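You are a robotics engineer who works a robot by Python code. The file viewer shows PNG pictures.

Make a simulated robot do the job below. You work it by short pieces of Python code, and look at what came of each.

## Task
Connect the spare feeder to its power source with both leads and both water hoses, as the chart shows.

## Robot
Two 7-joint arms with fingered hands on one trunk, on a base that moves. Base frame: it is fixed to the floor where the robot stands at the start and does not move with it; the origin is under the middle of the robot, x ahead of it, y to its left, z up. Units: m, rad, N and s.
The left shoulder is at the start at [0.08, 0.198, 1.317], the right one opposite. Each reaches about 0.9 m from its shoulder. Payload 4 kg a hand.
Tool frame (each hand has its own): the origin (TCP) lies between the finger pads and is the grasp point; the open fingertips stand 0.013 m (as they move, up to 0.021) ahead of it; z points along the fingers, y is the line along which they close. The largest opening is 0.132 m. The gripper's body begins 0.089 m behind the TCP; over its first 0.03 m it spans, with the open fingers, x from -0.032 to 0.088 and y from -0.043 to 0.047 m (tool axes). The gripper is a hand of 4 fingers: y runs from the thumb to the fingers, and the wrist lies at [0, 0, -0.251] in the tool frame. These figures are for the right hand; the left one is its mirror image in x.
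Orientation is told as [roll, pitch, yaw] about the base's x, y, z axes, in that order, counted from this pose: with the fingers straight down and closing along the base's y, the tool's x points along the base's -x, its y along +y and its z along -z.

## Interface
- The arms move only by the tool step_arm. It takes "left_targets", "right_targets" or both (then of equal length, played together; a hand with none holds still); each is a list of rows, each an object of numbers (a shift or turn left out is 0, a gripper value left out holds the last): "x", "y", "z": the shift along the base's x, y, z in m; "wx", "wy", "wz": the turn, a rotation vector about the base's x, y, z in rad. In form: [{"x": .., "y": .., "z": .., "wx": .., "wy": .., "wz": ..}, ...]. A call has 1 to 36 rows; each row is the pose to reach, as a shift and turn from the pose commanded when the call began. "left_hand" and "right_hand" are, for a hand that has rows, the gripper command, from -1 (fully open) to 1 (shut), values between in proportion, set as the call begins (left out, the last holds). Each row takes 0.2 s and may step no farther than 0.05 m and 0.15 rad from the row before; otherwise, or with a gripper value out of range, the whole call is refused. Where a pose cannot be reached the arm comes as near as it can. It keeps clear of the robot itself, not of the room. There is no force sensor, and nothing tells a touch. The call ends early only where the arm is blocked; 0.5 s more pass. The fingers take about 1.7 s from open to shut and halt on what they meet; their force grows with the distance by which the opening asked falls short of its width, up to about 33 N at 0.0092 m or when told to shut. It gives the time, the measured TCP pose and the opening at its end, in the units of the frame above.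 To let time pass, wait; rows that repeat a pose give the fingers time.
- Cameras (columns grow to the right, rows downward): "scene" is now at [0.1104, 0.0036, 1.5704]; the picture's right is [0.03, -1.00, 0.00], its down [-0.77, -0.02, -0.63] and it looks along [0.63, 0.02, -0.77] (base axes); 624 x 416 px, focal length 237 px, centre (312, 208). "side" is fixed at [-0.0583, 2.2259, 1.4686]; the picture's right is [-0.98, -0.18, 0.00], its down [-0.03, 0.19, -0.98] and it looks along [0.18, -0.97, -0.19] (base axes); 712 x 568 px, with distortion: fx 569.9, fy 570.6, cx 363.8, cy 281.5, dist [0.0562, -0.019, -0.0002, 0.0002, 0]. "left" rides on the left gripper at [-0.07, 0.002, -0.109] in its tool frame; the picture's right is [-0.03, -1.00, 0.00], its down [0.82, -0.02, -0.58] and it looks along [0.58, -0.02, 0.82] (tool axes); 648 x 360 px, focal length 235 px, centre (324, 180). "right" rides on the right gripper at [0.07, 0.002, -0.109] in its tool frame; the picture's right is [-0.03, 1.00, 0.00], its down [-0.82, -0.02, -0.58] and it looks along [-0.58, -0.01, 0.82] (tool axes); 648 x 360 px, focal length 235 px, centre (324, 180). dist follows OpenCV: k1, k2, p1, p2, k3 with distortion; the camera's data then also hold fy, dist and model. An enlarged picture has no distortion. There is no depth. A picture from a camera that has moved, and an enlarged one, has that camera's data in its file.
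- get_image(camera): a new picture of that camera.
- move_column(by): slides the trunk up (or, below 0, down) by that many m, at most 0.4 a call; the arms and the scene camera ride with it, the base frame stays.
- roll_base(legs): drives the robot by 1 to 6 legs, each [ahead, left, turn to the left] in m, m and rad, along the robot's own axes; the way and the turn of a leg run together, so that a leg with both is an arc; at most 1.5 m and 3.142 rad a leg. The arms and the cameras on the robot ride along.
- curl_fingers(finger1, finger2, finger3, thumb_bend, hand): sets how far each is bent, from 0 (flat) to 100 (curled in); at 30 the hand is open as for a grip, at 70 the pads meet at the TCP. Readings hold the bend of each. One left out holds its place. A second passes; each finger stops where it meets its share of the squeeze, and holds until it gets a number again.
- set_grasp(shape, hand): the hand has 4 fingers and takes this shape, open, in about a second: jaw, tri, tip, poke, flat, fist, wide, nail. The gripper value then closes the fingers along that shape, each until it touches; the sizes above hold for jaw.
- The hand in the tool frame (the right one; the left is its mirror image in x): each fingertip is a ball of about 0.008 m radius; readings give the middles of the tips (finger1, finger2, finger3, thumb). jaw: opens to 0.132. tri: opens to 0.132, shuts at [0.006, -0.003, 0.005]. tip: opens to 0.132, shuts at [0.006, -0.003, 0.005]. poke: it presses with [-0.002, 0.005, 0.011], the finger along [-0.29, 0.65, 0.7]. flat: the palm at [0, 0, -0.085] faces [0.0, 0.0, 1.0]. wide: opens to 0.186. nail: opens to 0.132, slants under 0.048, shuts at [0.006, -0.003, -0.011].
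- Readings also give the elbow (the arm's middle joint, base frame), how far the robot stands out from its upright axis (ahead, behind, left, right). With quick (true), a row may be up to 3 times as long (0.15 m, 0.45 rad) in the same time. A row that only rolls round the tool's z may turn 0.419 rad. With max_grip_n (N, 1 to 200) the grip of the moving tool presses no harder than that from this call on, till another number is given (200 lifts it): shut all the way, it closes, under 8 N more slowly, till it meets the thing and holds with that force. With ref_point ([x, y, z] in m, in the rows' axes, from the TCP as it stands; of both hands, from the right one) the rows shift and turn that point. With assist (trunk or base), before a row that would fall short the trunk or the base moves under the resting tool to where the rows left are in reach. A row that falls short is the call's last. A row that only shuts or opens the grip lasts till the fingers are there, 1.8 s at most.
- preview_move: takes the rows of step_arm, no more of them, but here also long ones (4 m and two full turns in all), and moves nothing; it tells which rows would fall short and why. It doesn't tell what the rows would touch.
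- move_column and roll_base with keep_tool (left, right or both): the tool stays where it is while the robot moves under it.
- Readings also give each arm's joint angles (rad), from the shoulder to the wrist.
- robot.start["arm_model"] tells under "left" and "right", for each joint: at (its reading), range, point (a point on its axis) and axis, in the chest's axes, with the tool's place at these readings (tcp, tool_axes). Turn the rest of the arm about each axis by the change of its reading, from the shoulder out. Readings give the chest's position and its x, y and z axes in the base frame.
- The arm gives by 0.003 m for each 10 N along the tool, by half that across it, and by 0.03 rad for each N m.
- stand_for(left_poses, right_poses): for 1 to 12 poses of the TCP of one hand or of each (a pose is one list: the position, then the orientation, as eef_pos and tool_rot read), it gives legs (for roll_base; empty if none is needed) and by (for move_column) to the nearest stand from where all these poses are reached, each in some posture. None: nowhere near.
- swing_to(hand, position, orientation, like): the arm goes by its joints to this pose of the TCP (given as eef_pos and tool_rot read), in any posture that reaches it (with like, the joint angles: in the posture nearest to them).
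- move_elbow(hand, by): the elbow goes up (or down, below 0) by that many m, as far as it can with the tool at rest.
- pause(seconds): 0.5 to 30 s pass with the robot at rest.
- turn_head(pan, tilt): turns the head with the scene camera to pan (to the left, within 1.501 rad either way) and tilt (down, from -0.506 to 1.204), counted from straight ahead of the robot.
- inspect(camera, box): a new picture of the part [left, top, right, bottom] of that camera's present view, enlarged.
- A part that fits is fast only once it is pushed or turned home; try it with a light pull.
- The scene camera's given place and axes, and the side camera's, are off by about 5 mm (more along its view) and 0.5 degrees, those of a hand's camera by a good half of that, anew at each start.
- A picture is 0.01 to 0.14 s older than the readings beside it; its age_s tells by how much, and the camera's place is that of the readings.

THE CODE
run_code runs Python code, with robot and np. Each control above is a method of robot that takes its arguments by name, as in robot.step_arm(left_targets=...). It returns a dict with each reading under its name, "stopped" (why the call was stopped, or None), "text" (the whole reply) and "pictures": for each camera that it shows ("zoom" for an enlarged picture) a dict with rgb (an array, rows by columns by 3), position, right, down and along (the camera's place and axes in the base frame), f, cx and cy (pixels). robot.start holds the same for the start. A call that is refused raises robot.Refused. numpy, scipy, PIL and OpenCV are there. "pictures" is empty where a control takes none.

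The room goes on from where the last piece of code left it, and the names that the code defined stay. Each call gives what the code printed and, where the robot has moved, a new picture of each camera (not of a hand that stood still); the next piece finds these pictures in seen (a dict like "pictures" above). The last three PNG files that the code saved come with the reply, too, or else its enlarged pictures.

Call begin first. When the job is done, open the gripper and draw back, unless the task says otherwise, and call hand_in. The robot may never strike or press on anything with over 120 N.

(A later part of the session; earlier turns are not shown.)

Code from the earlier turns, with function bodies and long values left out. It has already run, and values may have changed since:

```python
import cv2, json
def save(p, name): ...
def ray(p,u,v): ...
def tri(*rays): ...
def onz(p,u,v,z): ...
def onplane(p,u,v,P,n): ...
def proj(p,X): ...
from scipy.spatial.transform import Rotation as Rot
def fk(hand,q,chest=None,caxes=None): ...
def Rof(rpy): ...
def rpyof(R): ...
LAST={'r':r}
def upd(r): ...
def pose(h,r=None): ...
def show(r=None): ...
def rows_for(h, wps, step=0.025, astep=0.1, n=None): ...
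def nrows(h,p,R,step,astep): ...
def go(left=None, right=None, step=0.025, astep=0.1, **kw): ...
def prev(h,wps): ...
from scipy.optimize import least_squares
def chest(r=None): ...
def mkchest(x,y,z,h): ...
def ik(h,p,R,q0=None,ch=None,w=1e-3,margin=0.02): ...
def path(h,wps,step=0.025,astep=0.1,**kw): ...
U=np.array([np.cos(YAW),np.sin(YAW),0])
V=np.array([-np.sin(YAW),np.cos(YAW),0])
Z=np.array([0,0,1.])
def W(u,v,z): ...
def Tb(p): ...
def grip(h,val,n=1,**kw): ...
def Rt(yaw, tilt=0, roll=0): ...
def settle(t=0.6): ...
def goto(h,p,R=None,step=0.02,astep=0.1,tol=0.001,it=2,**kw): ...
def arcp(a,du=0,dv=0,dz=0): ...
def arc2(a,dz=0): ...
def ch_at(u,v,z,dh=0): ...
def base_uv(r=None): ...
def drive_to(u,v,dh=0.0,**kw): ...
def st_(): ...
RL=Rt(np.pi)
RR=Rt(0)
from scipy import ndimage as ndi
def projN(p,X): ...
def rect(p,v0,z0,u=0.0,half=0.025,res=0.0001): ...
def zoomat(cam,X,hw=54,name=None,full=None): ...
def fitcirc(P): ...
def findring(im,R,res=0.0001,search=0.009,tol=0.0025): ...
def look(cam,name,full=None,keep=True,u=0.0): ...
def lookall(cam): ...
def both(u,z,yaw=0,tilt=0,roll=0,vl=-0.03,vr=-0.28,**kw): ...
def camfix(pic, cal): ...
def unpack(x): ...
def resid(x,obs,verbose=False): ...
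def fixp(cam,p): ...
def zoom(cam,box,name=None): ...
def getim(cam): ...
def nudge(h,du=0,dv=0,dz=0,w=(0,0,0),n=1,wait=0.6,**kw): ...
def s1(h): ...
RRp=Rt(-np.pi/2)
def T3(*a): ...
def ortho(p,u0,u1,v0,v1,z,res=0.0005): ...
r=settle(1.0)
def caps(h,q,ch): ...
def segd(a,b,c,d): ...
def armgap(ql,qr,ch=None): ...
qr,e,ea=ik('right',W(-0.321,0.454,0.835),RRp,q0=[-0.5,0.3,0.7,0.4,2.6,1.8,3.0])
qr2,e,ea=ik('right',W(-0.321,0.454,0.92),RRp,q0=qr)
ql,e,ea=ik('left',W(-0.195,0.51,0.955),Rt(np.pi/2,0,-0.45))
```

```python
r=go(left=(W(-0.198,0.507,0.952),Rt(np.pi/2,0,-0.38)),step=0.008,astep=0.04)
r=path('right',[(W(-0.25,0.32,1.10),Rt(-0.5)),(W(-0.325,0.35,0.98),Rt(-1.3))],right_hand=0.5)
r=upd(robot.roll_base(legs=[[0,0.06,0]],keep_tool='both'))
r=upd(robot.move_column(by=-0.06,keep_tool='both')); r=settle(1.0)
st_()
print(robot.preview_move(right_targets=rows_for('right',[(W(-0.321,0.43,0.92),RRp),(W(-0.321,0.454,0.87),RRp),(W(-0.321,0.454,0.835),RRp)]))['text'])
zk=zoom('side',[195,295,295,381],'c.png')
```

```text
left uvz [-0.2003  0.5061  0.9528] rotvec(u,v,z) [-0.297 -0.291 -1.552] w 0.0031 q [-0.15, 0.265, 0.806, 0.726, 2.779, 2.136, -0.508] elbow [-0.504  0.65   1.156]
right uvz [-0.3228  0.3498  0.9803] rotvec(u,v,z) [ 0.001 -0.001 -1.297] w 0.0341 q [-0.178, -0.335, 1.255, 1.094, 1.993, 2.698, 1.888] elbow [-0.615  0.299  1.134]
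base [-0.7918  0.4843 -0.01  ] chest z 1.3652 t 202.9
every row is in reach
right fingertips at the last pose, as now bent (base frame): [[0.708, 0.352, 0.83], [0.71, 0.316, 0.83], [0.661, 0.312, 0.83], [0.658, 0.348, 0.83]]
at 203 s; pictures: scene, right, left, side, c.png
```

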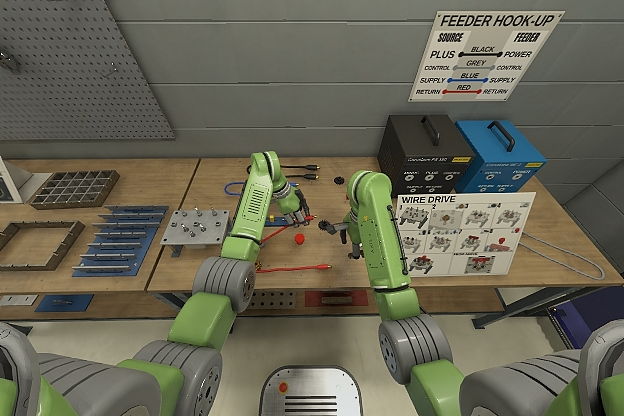

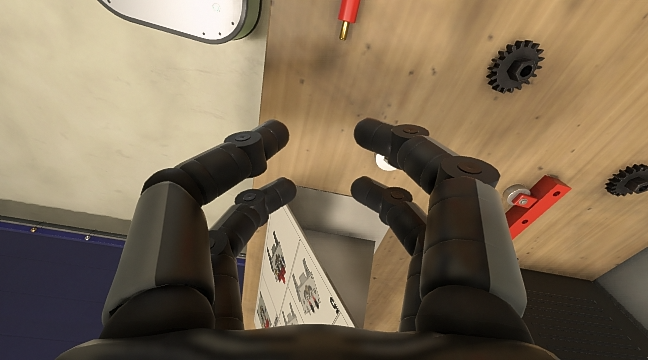

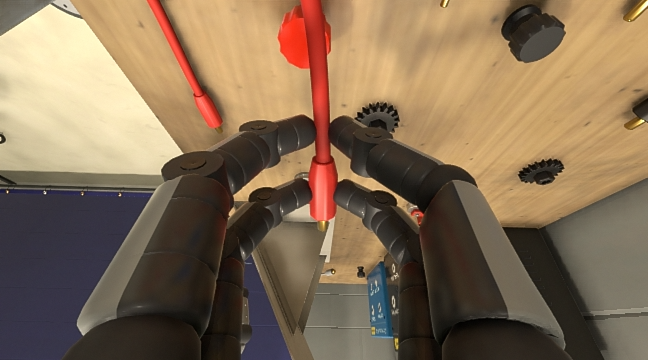

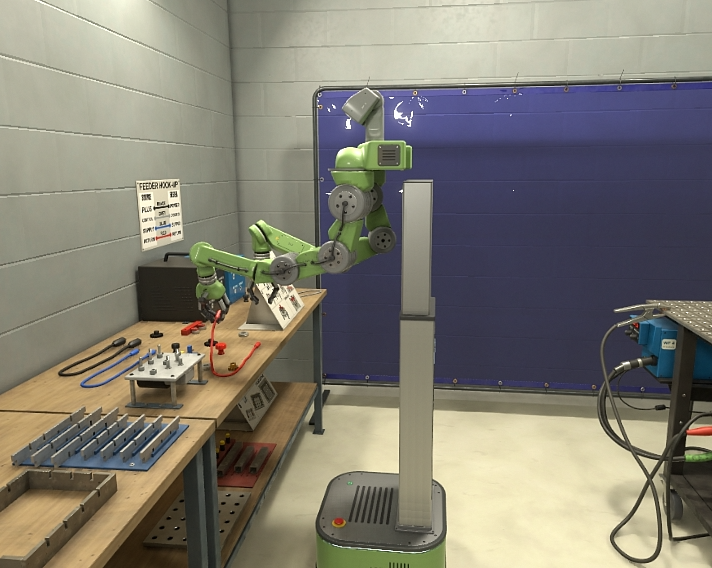

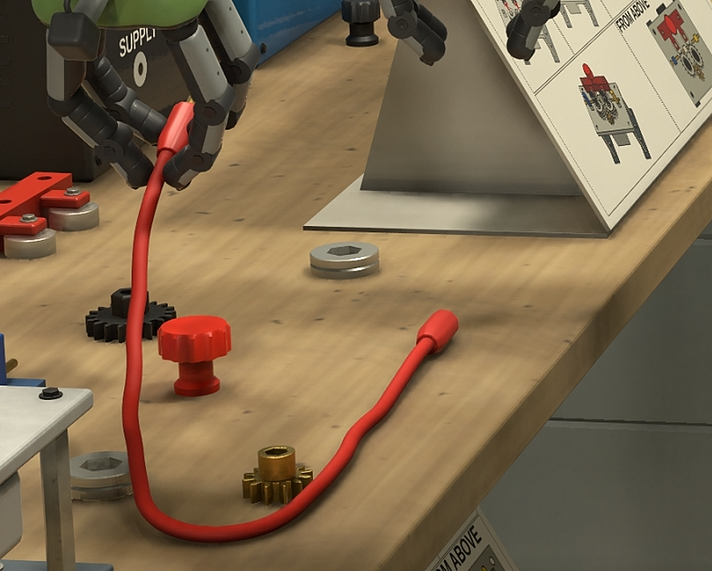

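```python
TZ=0.8215
def plugview(cam,u,v,z,ang=-np.pi/2,L=0.045,Wd=0.025,res=0.0001,name='a.png'):
    # picture flattened at height z; right = direction of the pin (angle from +u), grid 5 mm
    X0=W(u,v,z); p=zoomat(cam,X0,hw=90,full=getim(cam)); a=np.cos(ang)*U+np.sin(ang)*V; b=np.cross(a,Z)
    A,B=np.meshgrid(np.arange(-L,L+res/2,res),np.arange(-Wd,Wd+res/2,res))
    uv=(projN(p,X0+A[...,None]*a+B[...,None]*b)-0.5).astype(np.float32)
    im=cv2.remap(np.asarray(p['rgb']),uv[...,0],uv[...,1],cv2.INTER_CUBIC); raw=im.copy()
    for x in range(0,im.shape[1],50):
        for y in range(0,im.shape[0],50): cv2.circle(im,(x,y),1,(0,255,255),-1)
    cv2.drawMarker(im,(im.shape[1]//2,im.shape[0]//2),(0,255,0),0,30)
    if name: save(im,name)
    def f(x,y): return Tb(X0+(x*res-L)*a+(y*res-Wd)*b)
    return f,raw
r=path('right',[(W(-0.321,0.42,0.90),RRp)],step=0.015); r=settle(1.0); s1('right')
f,_=plugview('right',-0.32,0.43,TZ+0.008)
```

```text
right [-0.3198  0.4208  0.9004] [-0.    -0.002 -1.572] w 0.0341 elb z 1.093 chest z 1.3694
at 206 s; pictures: scene, right, side, a.png
```

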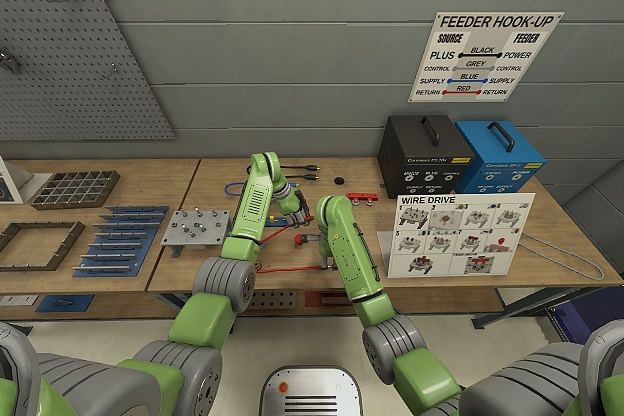

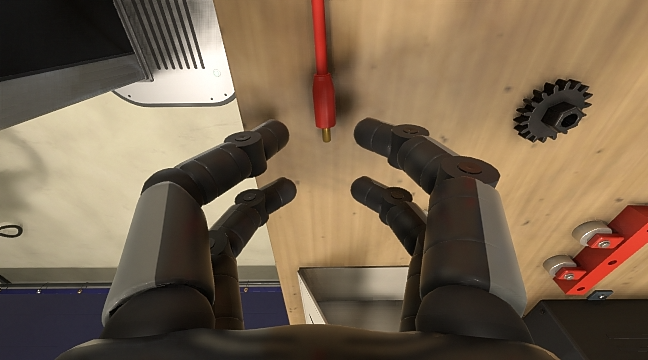

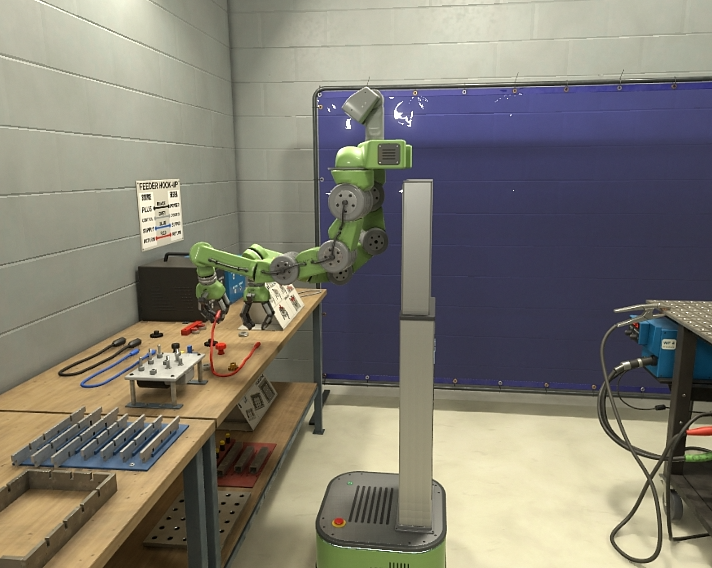

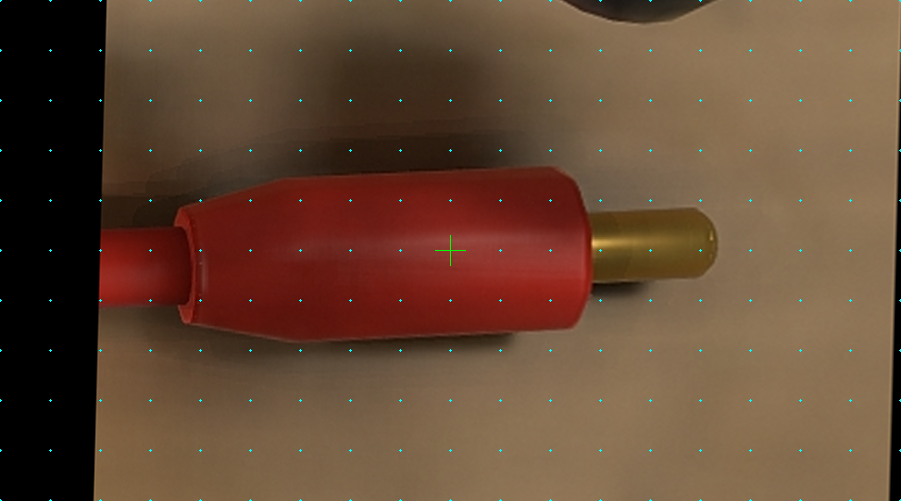

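```python
def pick(h,front,rear,back=0.0365,zt=0.8355,force=20,hover=0.865,roll=0.0):
    a=np.array(front[:2])-np.array(rear[:2]); a/=np.linalg.norm(a); ang=np.arctan2(a[1],a[0])
    c=np.array(front[:2])-back*a; R=Rt(ang+(np.pi if h=='left' else 0))
    R=Rot.from_rotvec((a[0]*U+a[1]*V)*roll).as_matrix()@R
    print('grasp at',c,'ang',round(ang,3))
    r=go(**{h:(W(c[0],c[1],hover),R)},step=0.012,astep=0.06); r=settle(0.6)
    r=goto(h,W(c[0],c[1],zt+0.006),R,step=0.008,tol=0.0008); s1(h)
    r=go(**{h:(W(c[0],c[1],zt),R)},step=0.003); r=settle(0.6); s1(h)
    zoom(h,[270,140,378,250],'a.png')
    r=grip(h,1.0,max_grip_n=force); r=settle(0.8); s1(h); print(r[h+'_fingertips'])
    r=nudge(h,dz=0.015,n=4,wait=0.8); s1(h); print(r[h+'_fingertips'])
    zoom(h,[270,140,378,250],'b.png')
pick('right',f(564,247.5),f(287,260))
zk=zoom('side',[195,295,295,381],'c.png')
```

```text
grasp at [-0.3214  0.4551] ang -1.526
right [-0.3206  0.4551  0.8413] [ 0.006 -0.001 -1.526] w 0.0341 elb z 1.078 chest z 1.3694
right off by [-0.001  -0.0032  0.0007] 0.01
right [-0.3225  0.4521  0.8363] [-0.009 -0.001 -1.527] w 0.0341 elb z 1.079 chest z 1.3694
right [-0.3219  0.4536  0.8371] [-0.007  0.001 -1.527] w 0.0026 elb z 1.079 chest z 1.3694
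[[0.0187, 0.0109, 0.0058], [-0.0176, 0.0139, 0.0053], [-0.0179, -0.0112, 0.0037], [0.0181, -0.0083, 0.0067]]
right [-0.321   0.4531  0.8508] [-0.009 -0.001 -1.527] w 0.0026 elb z 1.077 chest z 1.3694
[[0.0187, 0.0109, 0.0058], [-0.0176, 0.0139, 0.0053], [-0.0179, -0.0112, 0.0037], [0.0181, -0.0083, 0.0067]]
at 217 s; pictures: scene, right, side, a.png, b.png, c.png
```

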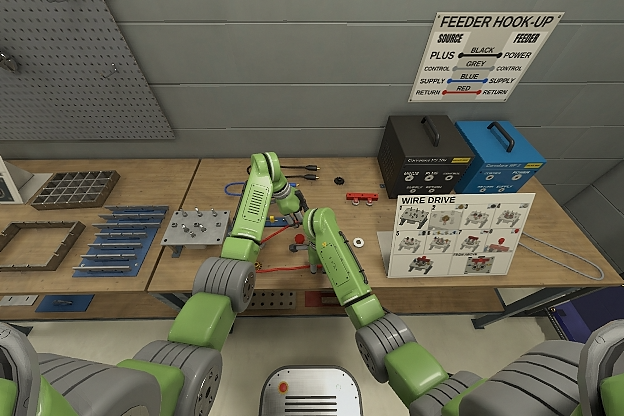

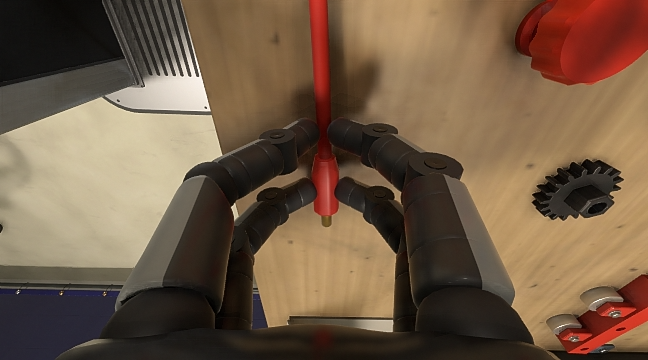

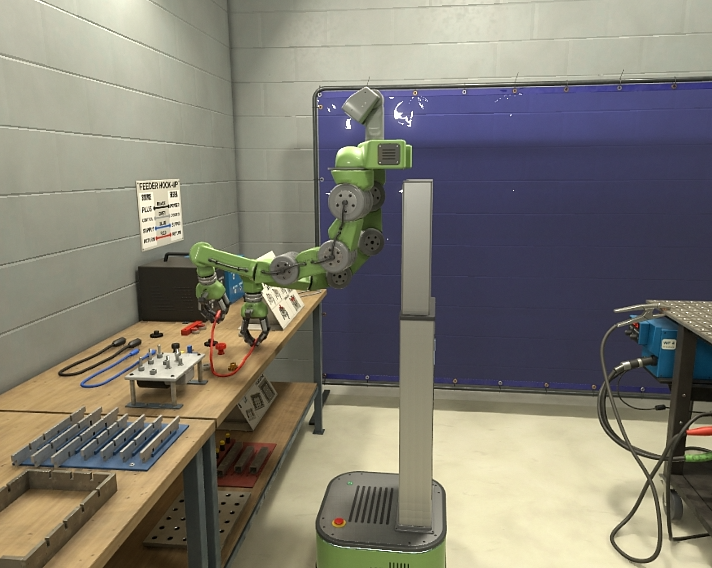

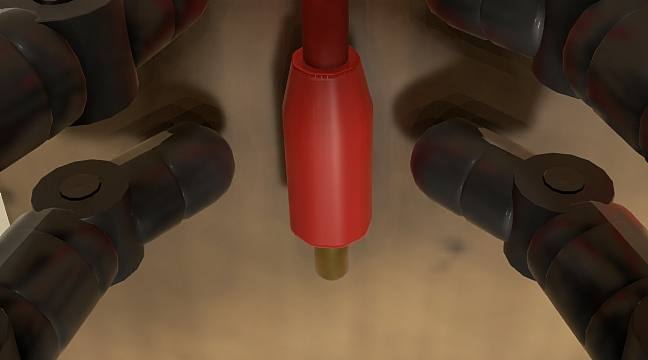

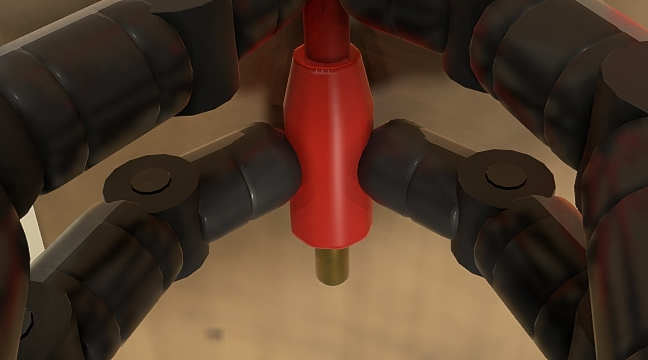

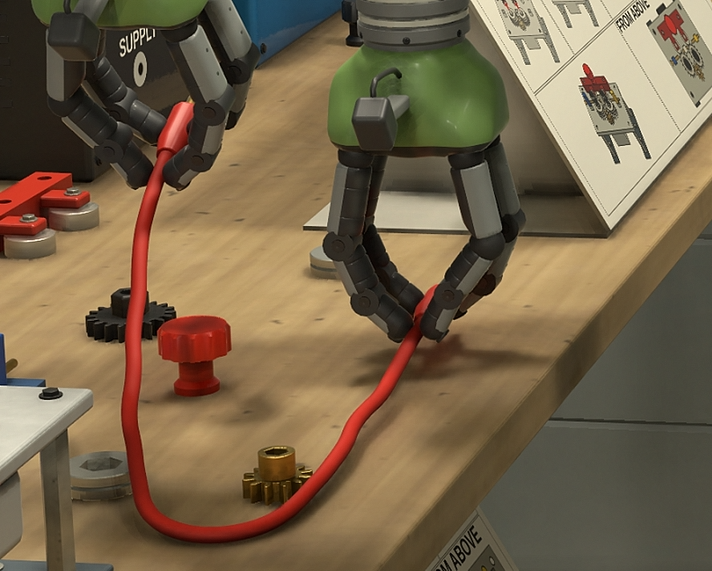

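```python
def both_ik(L,Rr):
    ql,e1,a1=ik('left',*L); qr,e2,a2=ik('right',*Rr); print('ik',round(e1,4),round(e2,4),ql.round(2),qr.round(2),armgap(ql,qr)[:2])
L=(W(-0.225,0.545,1.0),Rt(np.pi/2,0,-0.38)); Rr=(W(-0.355,0.48,0.93),Rt(-np.pi/2,0.05,0))
both_ik(L,Rr)
r=go(left=L,right=Rr,step=0.008,astep=0.04); r=settle(1.0); st_()
zk=zoom('side',[195,295,295,381],'c.png')
```

```text
ik 0.0 0.0 [-0.08  0.1   1.04  0.77  2.66  2.36 -0.67] [-0.53 -0.2   0.89  1.28  2.14  2.48  2.67] [(np.float64(0.048), 'f1', 'f1'), (np.float64(0.052), 'f1', 'palm')]
left uvz [-0.2241  0.5431  0.999 ] rotvec(u,v,z) [-0.3   -0.293 -1.553] w 0.0031 q [-0.082, 0.103, 1.03, 0.791, 2.639, 2.377, -0.675] elbow [-0.523  0.665  1.164]
right uvz [-0.3552  0.4809  0.9306] rotvec(u,v,z) [ 0.039 -0.031 -1.565] w 0.0023 q [-0.525, -0.192, 0.855, 1.319, 2.124, 2.517, 2.644] elbow [-0.627  0.334  1.094]
base [-0.7918  0.4843 -0.01  ] chest z 1.3694 t 220.8
at 221 s; pictures: scene, right, left, side, c.png
```

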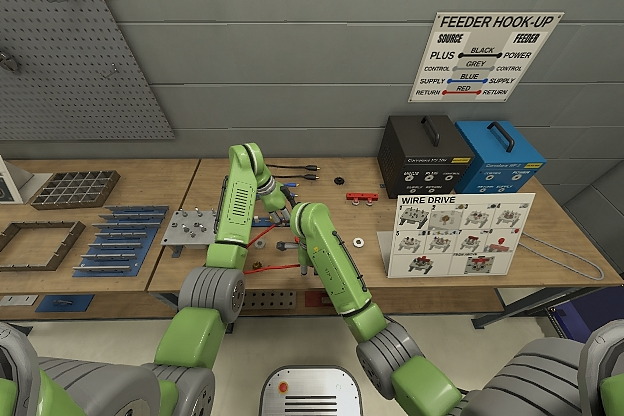

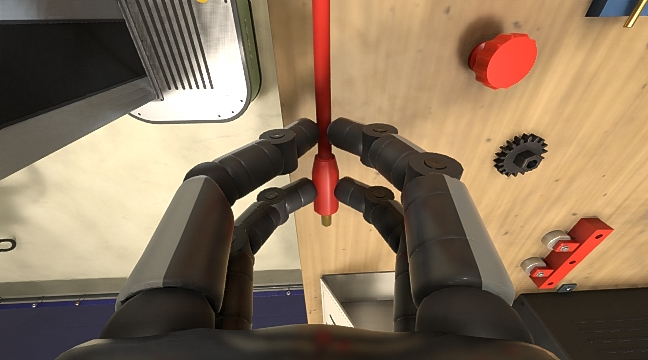

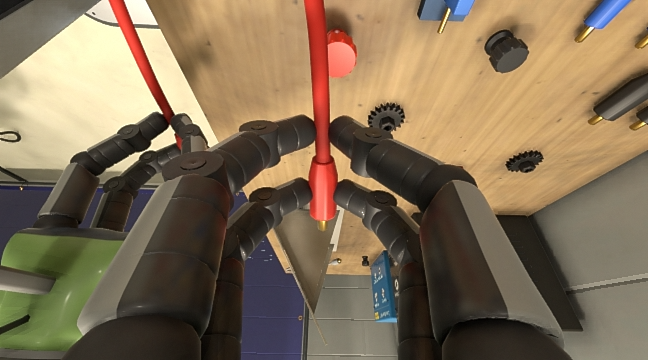

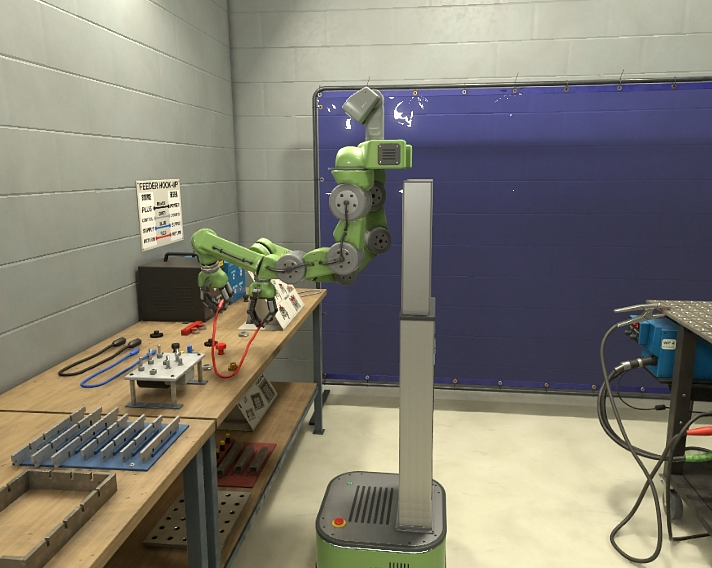

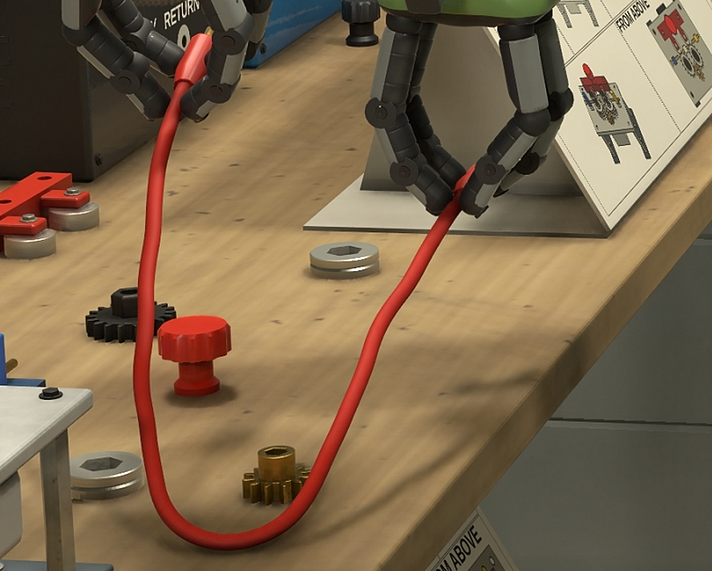

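```python
ims=[]
for dv,dz in ((0.015,0.035),(0.03,0.07)):
    r=go(left=(W(-0.225,0.545+dv,1.0+dz),L[1]),right=(W(-0.355,0.48+dv,0.93+dz),Rr[1]),step=0.007); r=settle(0.8)
    ims.append(zoom('side',[195,295,295,381])['rgb'])
save(np.hstack(ims),'c.png'); st_()
```

```text
left uvz [-0.2245  0.5741  1.0681] rotvec(u,v,z) [-0.301 -0.302 -1.55 ] w 0.0031 q [-0.014, 0.115, 1.215, 0.691, 2.498, 2.599, -0.86] elbow [-0.518  0.675  1.202]
right uvz [-0.3555  0.5112  1.0006] rotvec(u,v,z) [ 0.043 -0.04  -1.57 ] w 0.0023 q [-0.592, -0.194, 1.122, 1.145, 1.925, 2.742, 2.519] elbow [-0.61   0.354  1.137]
base [-0.7918  0.4843 -0.01  ] chest z 1.3738 t 225.9
at 226 s; pictures: scene, right, left, side, c.png
```

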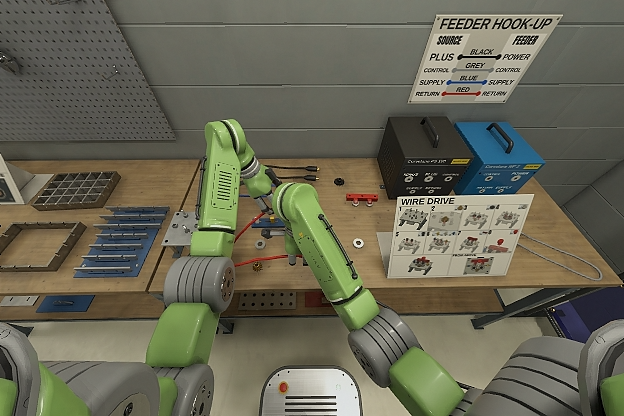

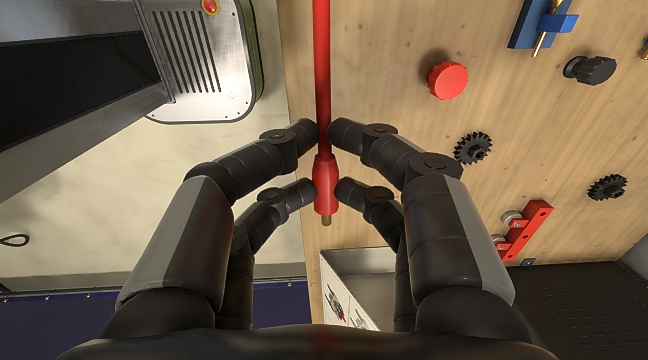

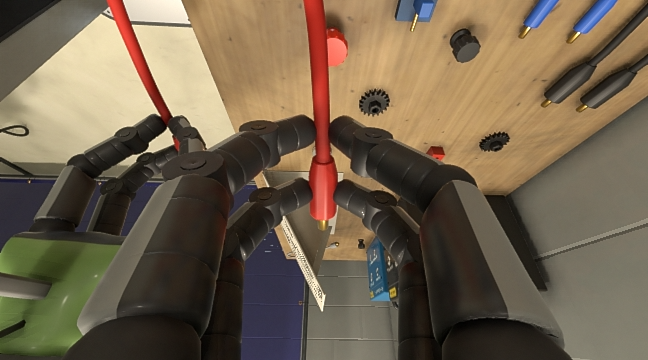

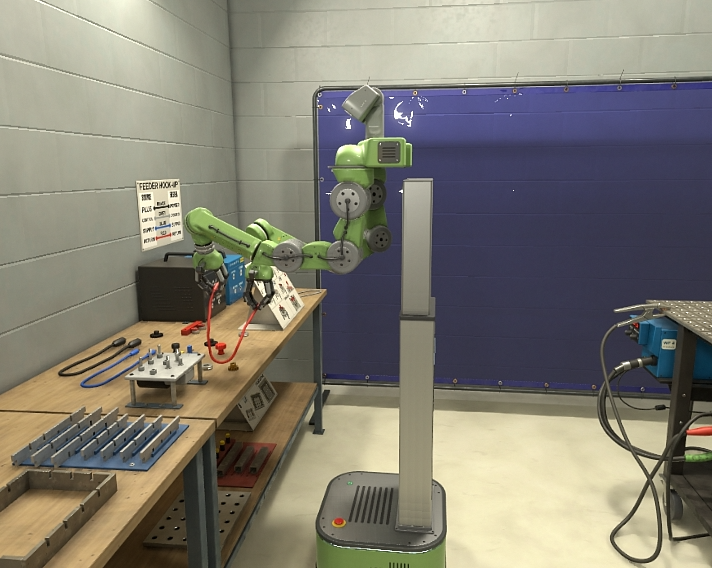

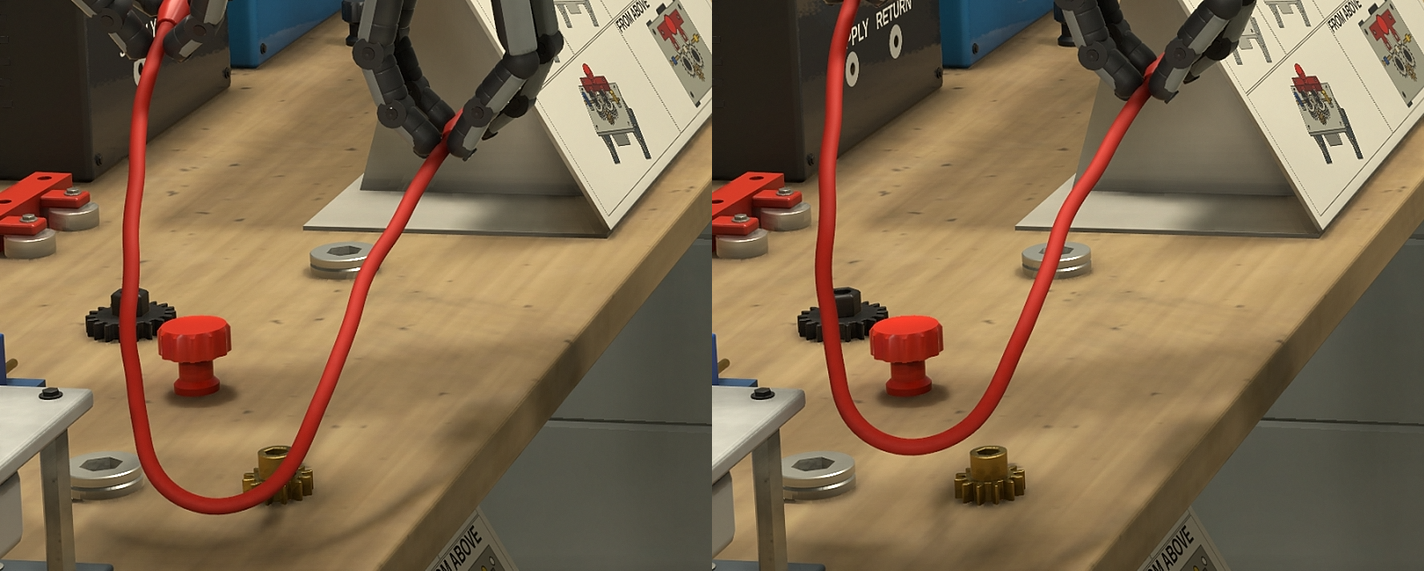

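```python
r=upd(robot.move_column(by=0.055)); r=settle(0.5)
L1=(W(-0.21,0.57,1.14),Rt(np.pi*0.75,0.1,-0.15)); R1=(W(-0.28,0.43,1.11),Rt(-np.pi/4,0.1,0))
L2=(W(-0.20,0.574,1.18),RL); R2=(W(-0.20,0.394,1.18),RR)
both_ik(L1,R1); both_ik(L2,R2)
r=go(left=L1,right=R1,step=0.012,astep=0.06)
r=go(left=L2,right=R2,step=0.012,astep=0.06); r=settle(1.0); st_()
zk=zoom('side',[170,200,350,360],'c.png')
```

```text
ik 0.0 0.0 [-0.14  0.17  1.15  0.81  2.15  2.69 -0.12] [-0.35 -0.14  1.41  0.81  2.02  2.62  1.6 ] [(np.float64(0.047), 'f1', 'f1'), (np.float64(0.055), 'f1', 'palm')]
ik 0.0 0.0 [-0.2   0.41  1.24  0.4   1.86  2.84  0.5 ] [-0.22  0.44  1.34  0.2   2.07  2.61  0.71] [(np.float64(0.054), 'f1', 'f1'), (np.float64(0.066), 'f1', 'palm')]
left uvz [-0.199   0.574   1.1806] rotvec(u,v,z) [-0.002  0.004  0.006] w 0.0029 q [-0.195, 0.4, 1.321, 0.29, 2.004, 2.691, 0.644] elbow [-0.491  0.631  1.34 ]
right uvz [-0.2005  0.3928  1.1802] rotvec(u,v,z) [ 0.002 -0.005 -0.003] w 0.0023 q [-0.218, 0.412, 1.37, 0.188, 2.1, 2.574, 0.738] elbow [-0.491  0.33   1.345]
base [-0.7918  0.4843 -0.01  ] chest z 1.4307 t 236.2
at 236 s; pictures: scene, right, left, side, c.png
```

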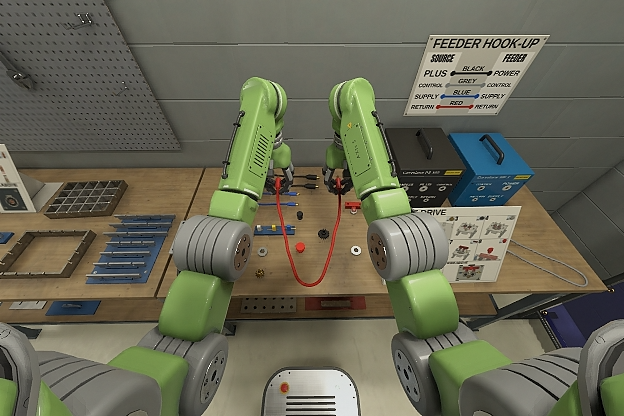

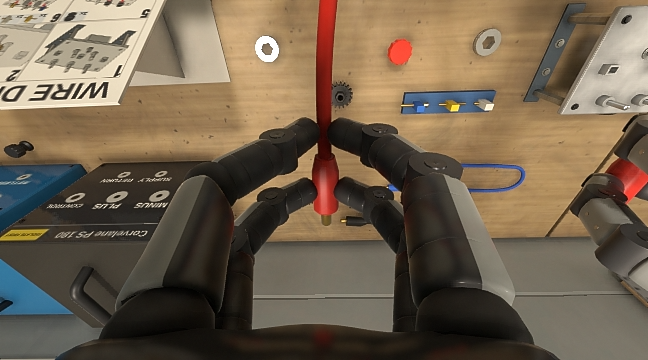

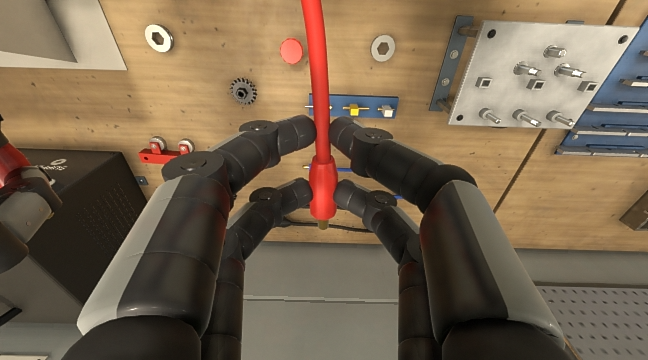

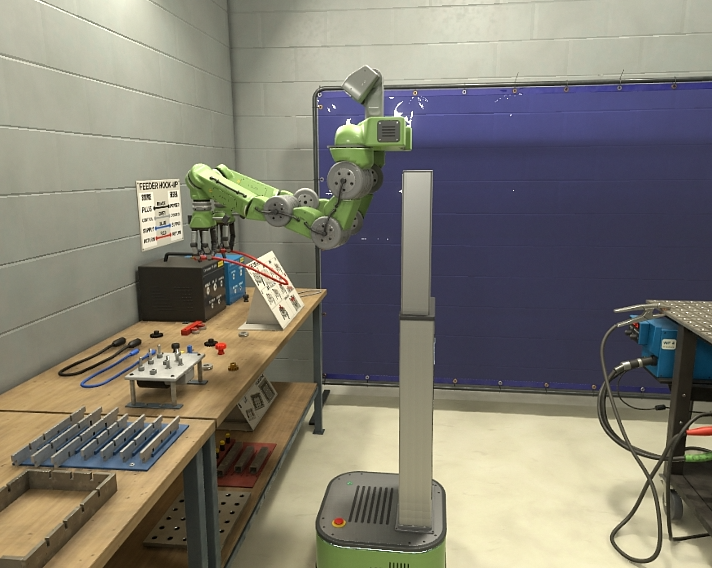

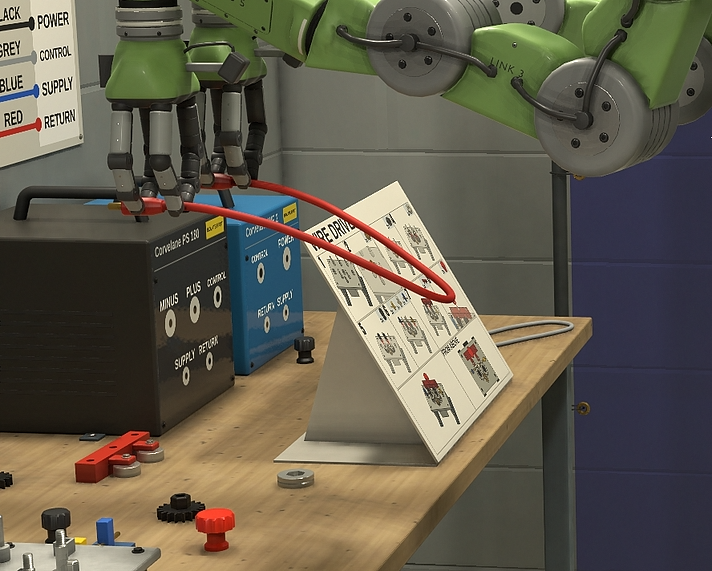

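```python
r=go(left=(W(-0.20,0.584,1.18),Rt(np.pi-0.13)),right=(W(-0.20,0.384,1.18),Rt(0.13)),step=0.01,astep=0.05); r=settle(2.0); st_()
SX=dict(left=1,right=-1)
def tool2w(h,x): p,R=pose(h); return p+R@np.array(x)
def w2tool(h,X): p,R=pose(h); return R.T@(np.array(X)-p)
def crossviews(xt=0.04):
    P={}
    for h,o in (('left','right'),('right','left')):
        X=tool2w(h,[SX[h]*xt,0,0.005])
        P[h,'own']=zoomat(h,X,full=getim(h)); P[h,'other']=zoomat(o,X,full=getim(o))
    save(np.vstack([np.hstack([P[h,'own']['rgb'],P[h,'other']['rgb']]) for h in('left','right')]),'a.png')
    return P
P=crossviews()
```

```text
left uvz [-0.1999  0.584   1.1771] rotvec(u,v,z) [-0.003  0.003 -0.13 ] w 0.0029 q [-0.178, 0.382, 1.363, 0.257, 2.025, 2.667, 0.511] elbow [-0.493  0.642  1.336]
right uvz [-0.1989  0.3841  1.1769] rotvec(u,v,z) [-0.003  0.004  0.131] w 0.0023 q [-0.204, 0.415, 1.368, 0.187, 2.079, 2.592, 0.572] elbow [-0.491  0.327  1.344]
base [-0.7918  0.4843 -0.01  ] chest z 1.4281 t 239.3
at 239 s; pictures: scene, right, left, side, a.png
```

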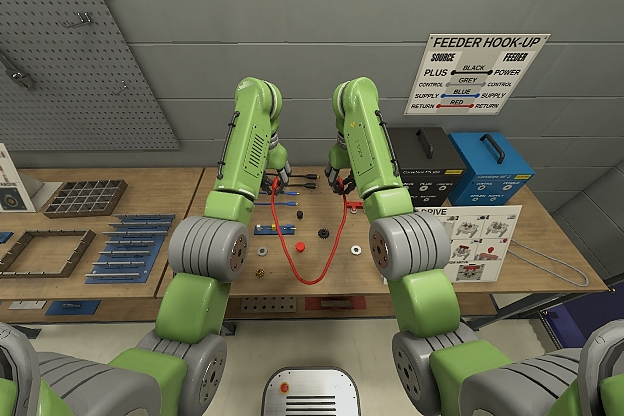

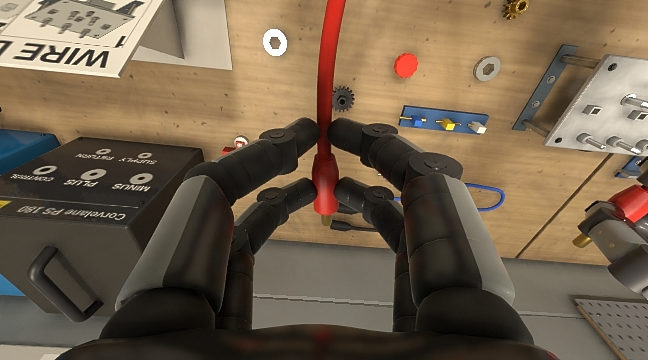

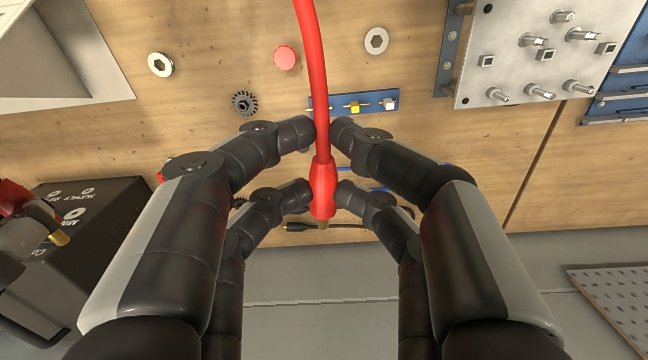

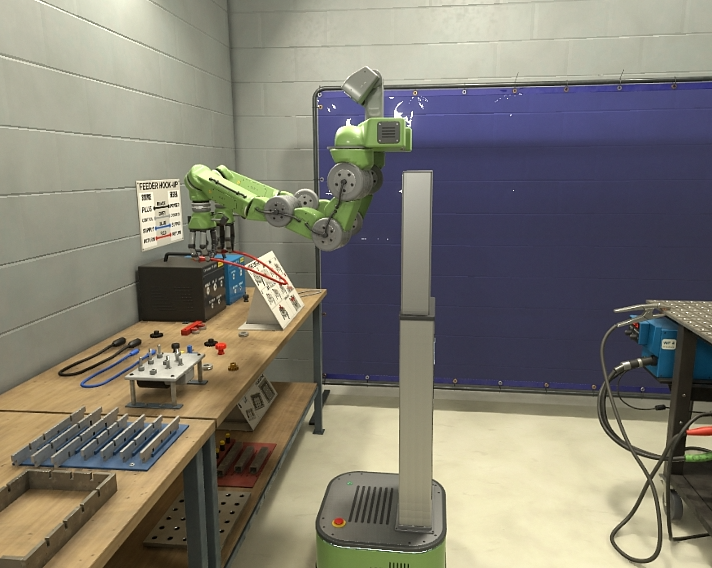

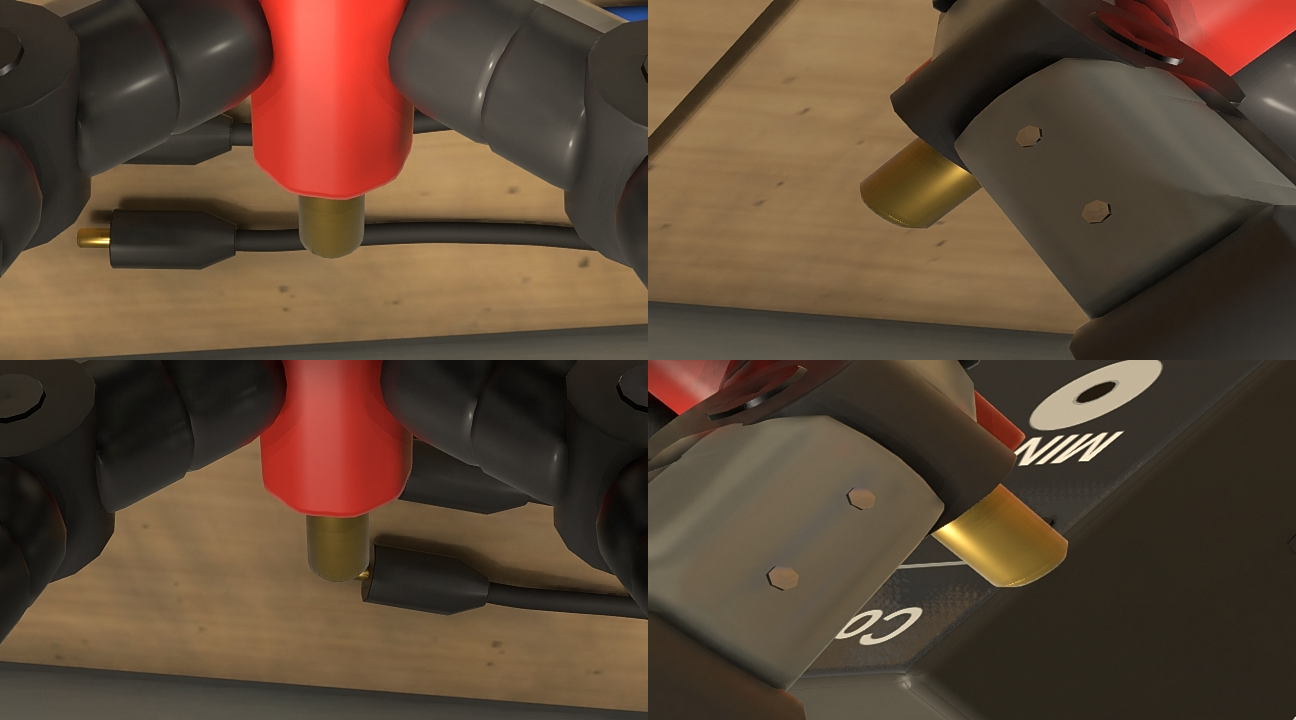

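```python
# plug model: list of (distance behind the pin tip, radius)
HOSE=dict(pin=[(0.0003,0.0033),(0.001,0.0035),(0.0155,0.0035)],body=[(0.015,0.0081),(0.0427,0.0081),(0.0531,0.006)],Lp=0.015,L=0.0531)
def plug_axes(h,x):
    a=np.array([SX[h],x[3],x[4]]); a/=np.linalg.norm(a); b=np.cross([0,0,1],a); b/=np.linalg.norm(b); return np.array(x[:3]),a,b,np.cross(a,b)
def outline(pic,ps,h,x,part):
    t,a,b,c=plug_axes(h,x); th=np.linspace(0,2*np.pi,48,endpoint=False)
    Q=np.vstack([t-d*a+rr*(np.cos(th)[:,None]*b+np.sin(th)[:,None]*c) for d,rr in part])
    uv=projN(pic,ps[0]+Q@ps[1].T)
    from scipy.spatial import ConvexHull
    return uv[ConvexHull(uv).vertices]
def polydist(poly,pts):
    A=poly;B=np.roll(poly,-1,0);D=B-A;N=np.c_[D[:,1],-D[:,0]]/np.linalg.norm(D,axis=1)[:,None]
    if ((poly.mean(0)-A[0])@N[0])>0: N=-N
    return ((pts[:,None]-A[None])*N[None]).sum(2).max(1)
def samples(poly,ds=4):
    out=[];c=poly.mean(0)
    Q=np.vstack([poly,poly[:1]]); s=np.r_[0,np.cumsum(np.linalg.norm(np.diff(Q,axis=0),axis=1))]
    for t in np.arange(0,s[-1],ds):
        i=np.searchsorted(s,t,side='right')-1; d=Q[i+1]-Q[i]; d/=np.linalg.norm(d); p=Q[i]+d*(t-s[i]); n=np.array([d[1],-d[0]])
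        if (p-c)@n<0: n=-n
        out.append((p,n))
    return out
def draw(pic,ps,h,x,M,pts=None):
    im=np.array(pic['rgb']).copy()
    for part in ('pin','body'):
        cv2.polylines(im,[((outline(pic,ps,h,x,M[part])-0.5)*8).astype(np.int32)],True,(0,255,0),1,cv2.LINE_AA,3)
    if pts is not None:
        for p in pts: cv2.circle(im,(int(p[0]),int(p[1])),1,(0,200,255),-1)
    return im
def fitpts(h,M,data,x0):
    # data: list of (pic, hand pose, part, points on the outline)
    def f(x):
        e=[polydist(outline(pic,ps,h,x,M[part]),np.array(pts,float)) for pic,ps,part,pts in data]
        return np.r_[np.concatenate(e),(x[:3]-x0[:3])/0.01,(x[3:]-x0[3:])/0.1]
    s=least_squares(f,np.array(x0,float),x_scale=[1e-3]*3+[0.02]*2,loss='soft_l1',diff_step=None)
    return s.x,np.sqrt((s.fun[:-5]**2).mean())
PL_={}
PS={h:pose(h) for h in SX}
full={h:zoom(h,[262,150,388,240]) for h in SX}
x,e=fitpts('left',HOSE,[(P['left','own'],PS['left'],'pin',[(299,205),(299,228),(365,205),(365,228),(332,258),(312,252),(352,252)]),
  (P['left','own'],PS['left'],'body',[(252,110),(254,150),(413,110),(411,145),(332,199)]),
  (P['left','other'],PS['left'],'pin',[(213,188),(240,162),(266,141),(274,227),(302,208),(330,188),(238,217),(223,206)])],np.array([0.051,0,0.006,0,0]))
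PL_['left']=x; print(x,e)
x,e=fitpts('right',HOSE,[(P['right','own'],PS['right'],'pin',[(307,165),(307,195),(369,165),(369,195),(338,222),(319,216),(357,216)]),
  (P['right','own'],PS['right'],'body',[(261,70),(263,120),(412,70),(411,110),(338,157)]),
  (P['right','other'],PS['right'],'pin',[(419,188),(385,152),(355,126),(355,227),(320,198),(290,174),(392,218),(409,205)])],np.array([-0.049,0,0.006,0,0]))
PL_['right']=x; print(x,e)
save(np.vstack([np.hstack([draw(p,PS[h],h,PL_[h],HOSE)[:360,:648] if p['rgb'].shape[1]==648 else cv2.copyMakeBorder(draw(p,PS[h],h,PL_[h],HOSE),0,0,0,648-p['rgb'].shape[1],0) for p in (P[h,'other'],full[h])]) for h in SX]),'a.png')
```

```text
[ 0.0524 -0.0011  0.0092 -0.0365  0.0331] 8.221683355947404
[-0.0498  0.0008  0.0089 -0.0056 -0.1042] 5.4323584879174796
at 239 s; pictures: a.png
```

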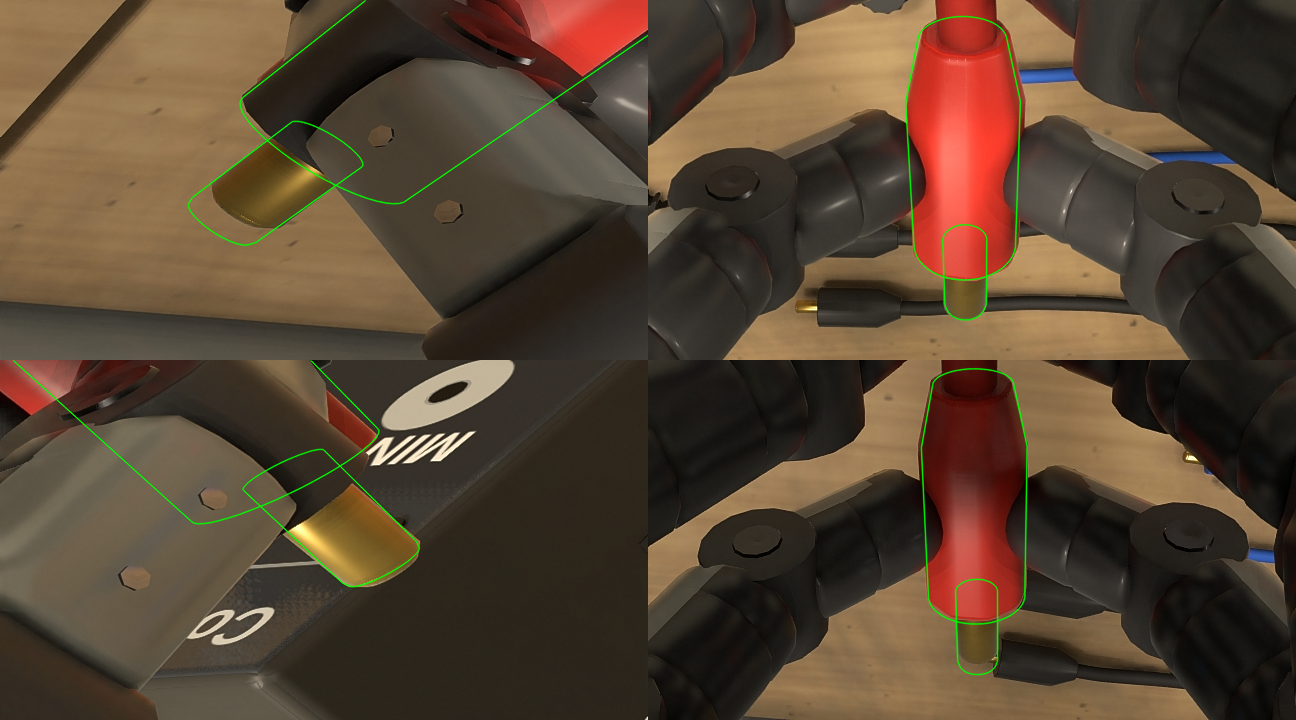

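```python
def autofit(h,M,x0,pic=None,ps=None,search=(10,5,3),show_=None):
    pic=pic or zoom(h,[264,145,384,245]); ps=ps or pose(h)
    I=ndi.gaussian_filter(np.asarray(pic['rgb']).astype(float),(1,1,0)); H_,W_=I.shape[:2]
    def samp(Q): return np.stack([ndi.map_coordinates(I[...,k],(Q[:,1]-0.5,Q[:,0]-0.5),order=1,mode='nearest') for k in range(3)],1)
    x=np.array(x0,float)
    for sr in search:
        data=[]; allp=[]
        body=outline(pic,ps,h,x,M['body']); t,a,b,c=plug_axes(h,x)
        for part in ('pin','body'):
            pts=[]
            for p,n in samples(outline(pic,ps,h,x,M[part]),3):
                if part=='pin' and polydist(body,p[None])[0]<4: continue
                if not(sr<p[0]<W_-sr and sr<p[1]<H_-sr): continue
                s=np.arange(-sr-1,sr+1.01,0.25); C=samp(p+s[:,None]*n)
                Cn=C/(C.sum(1,keepdims=True)+30)*300
                g=np.linalg.norm(C[8:]-C[:-8],axis=1)+2*np.linalg.norm(Cn[8:]-Cn[:-8],axis=1); k=g.argmax()
                if g[k]>12 and 0<k<len(g)-1: pts.append(p+s[k+4]*n)
            if pts: data.append((pic,ps,part,pts)); allp+=pts
        def f(y):
            e=[polydist(outline(pic,ps,h,y,M[part]),np.array(pts,float)) for _,_,part,pts in data]
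            return np.r_[np.concatenate(e),(y[:3]-x0[:3])/0.003,(y[3:]-x0[3:])/0.05]
        s_=least_squares(f,x,x_scale=[1e-3]*3+[0.02]*2,loss='cauchy',f_scale=1.0); x=s_.x
    e=np.abs(s_.fun[:-5]); print(h,'plug',x,'n',len(e),'inl',int((e<1.5).sum()))
    return x,draw(pic,ps,h,x,M,allp)
ims=[]
for h,x0 in (('left',[0.0505,-0.001,0.0068,-0.02,0]),('right',[-0.048,0.001,0.0075,0,0])):
    x,im=autofit(h,HOSE,np.array(x0)); PL_[h]=x; ims.append(im)
save(cv2.resize(np.hstack(ims),None,fx=1.6,fy=1.6,interpolation=cv2.INTER_CUBIC),'a.png')
```

```text
left plug [ 0.0506 -0.0009  0.0077 -0.0229  0.0505] n 173 inl 145
right plug [-0.0481  0.0009  0.0102  0.0017  0.0057] n 171 inl 147
at 239 s; pictures: none, as the robot has not moved
```

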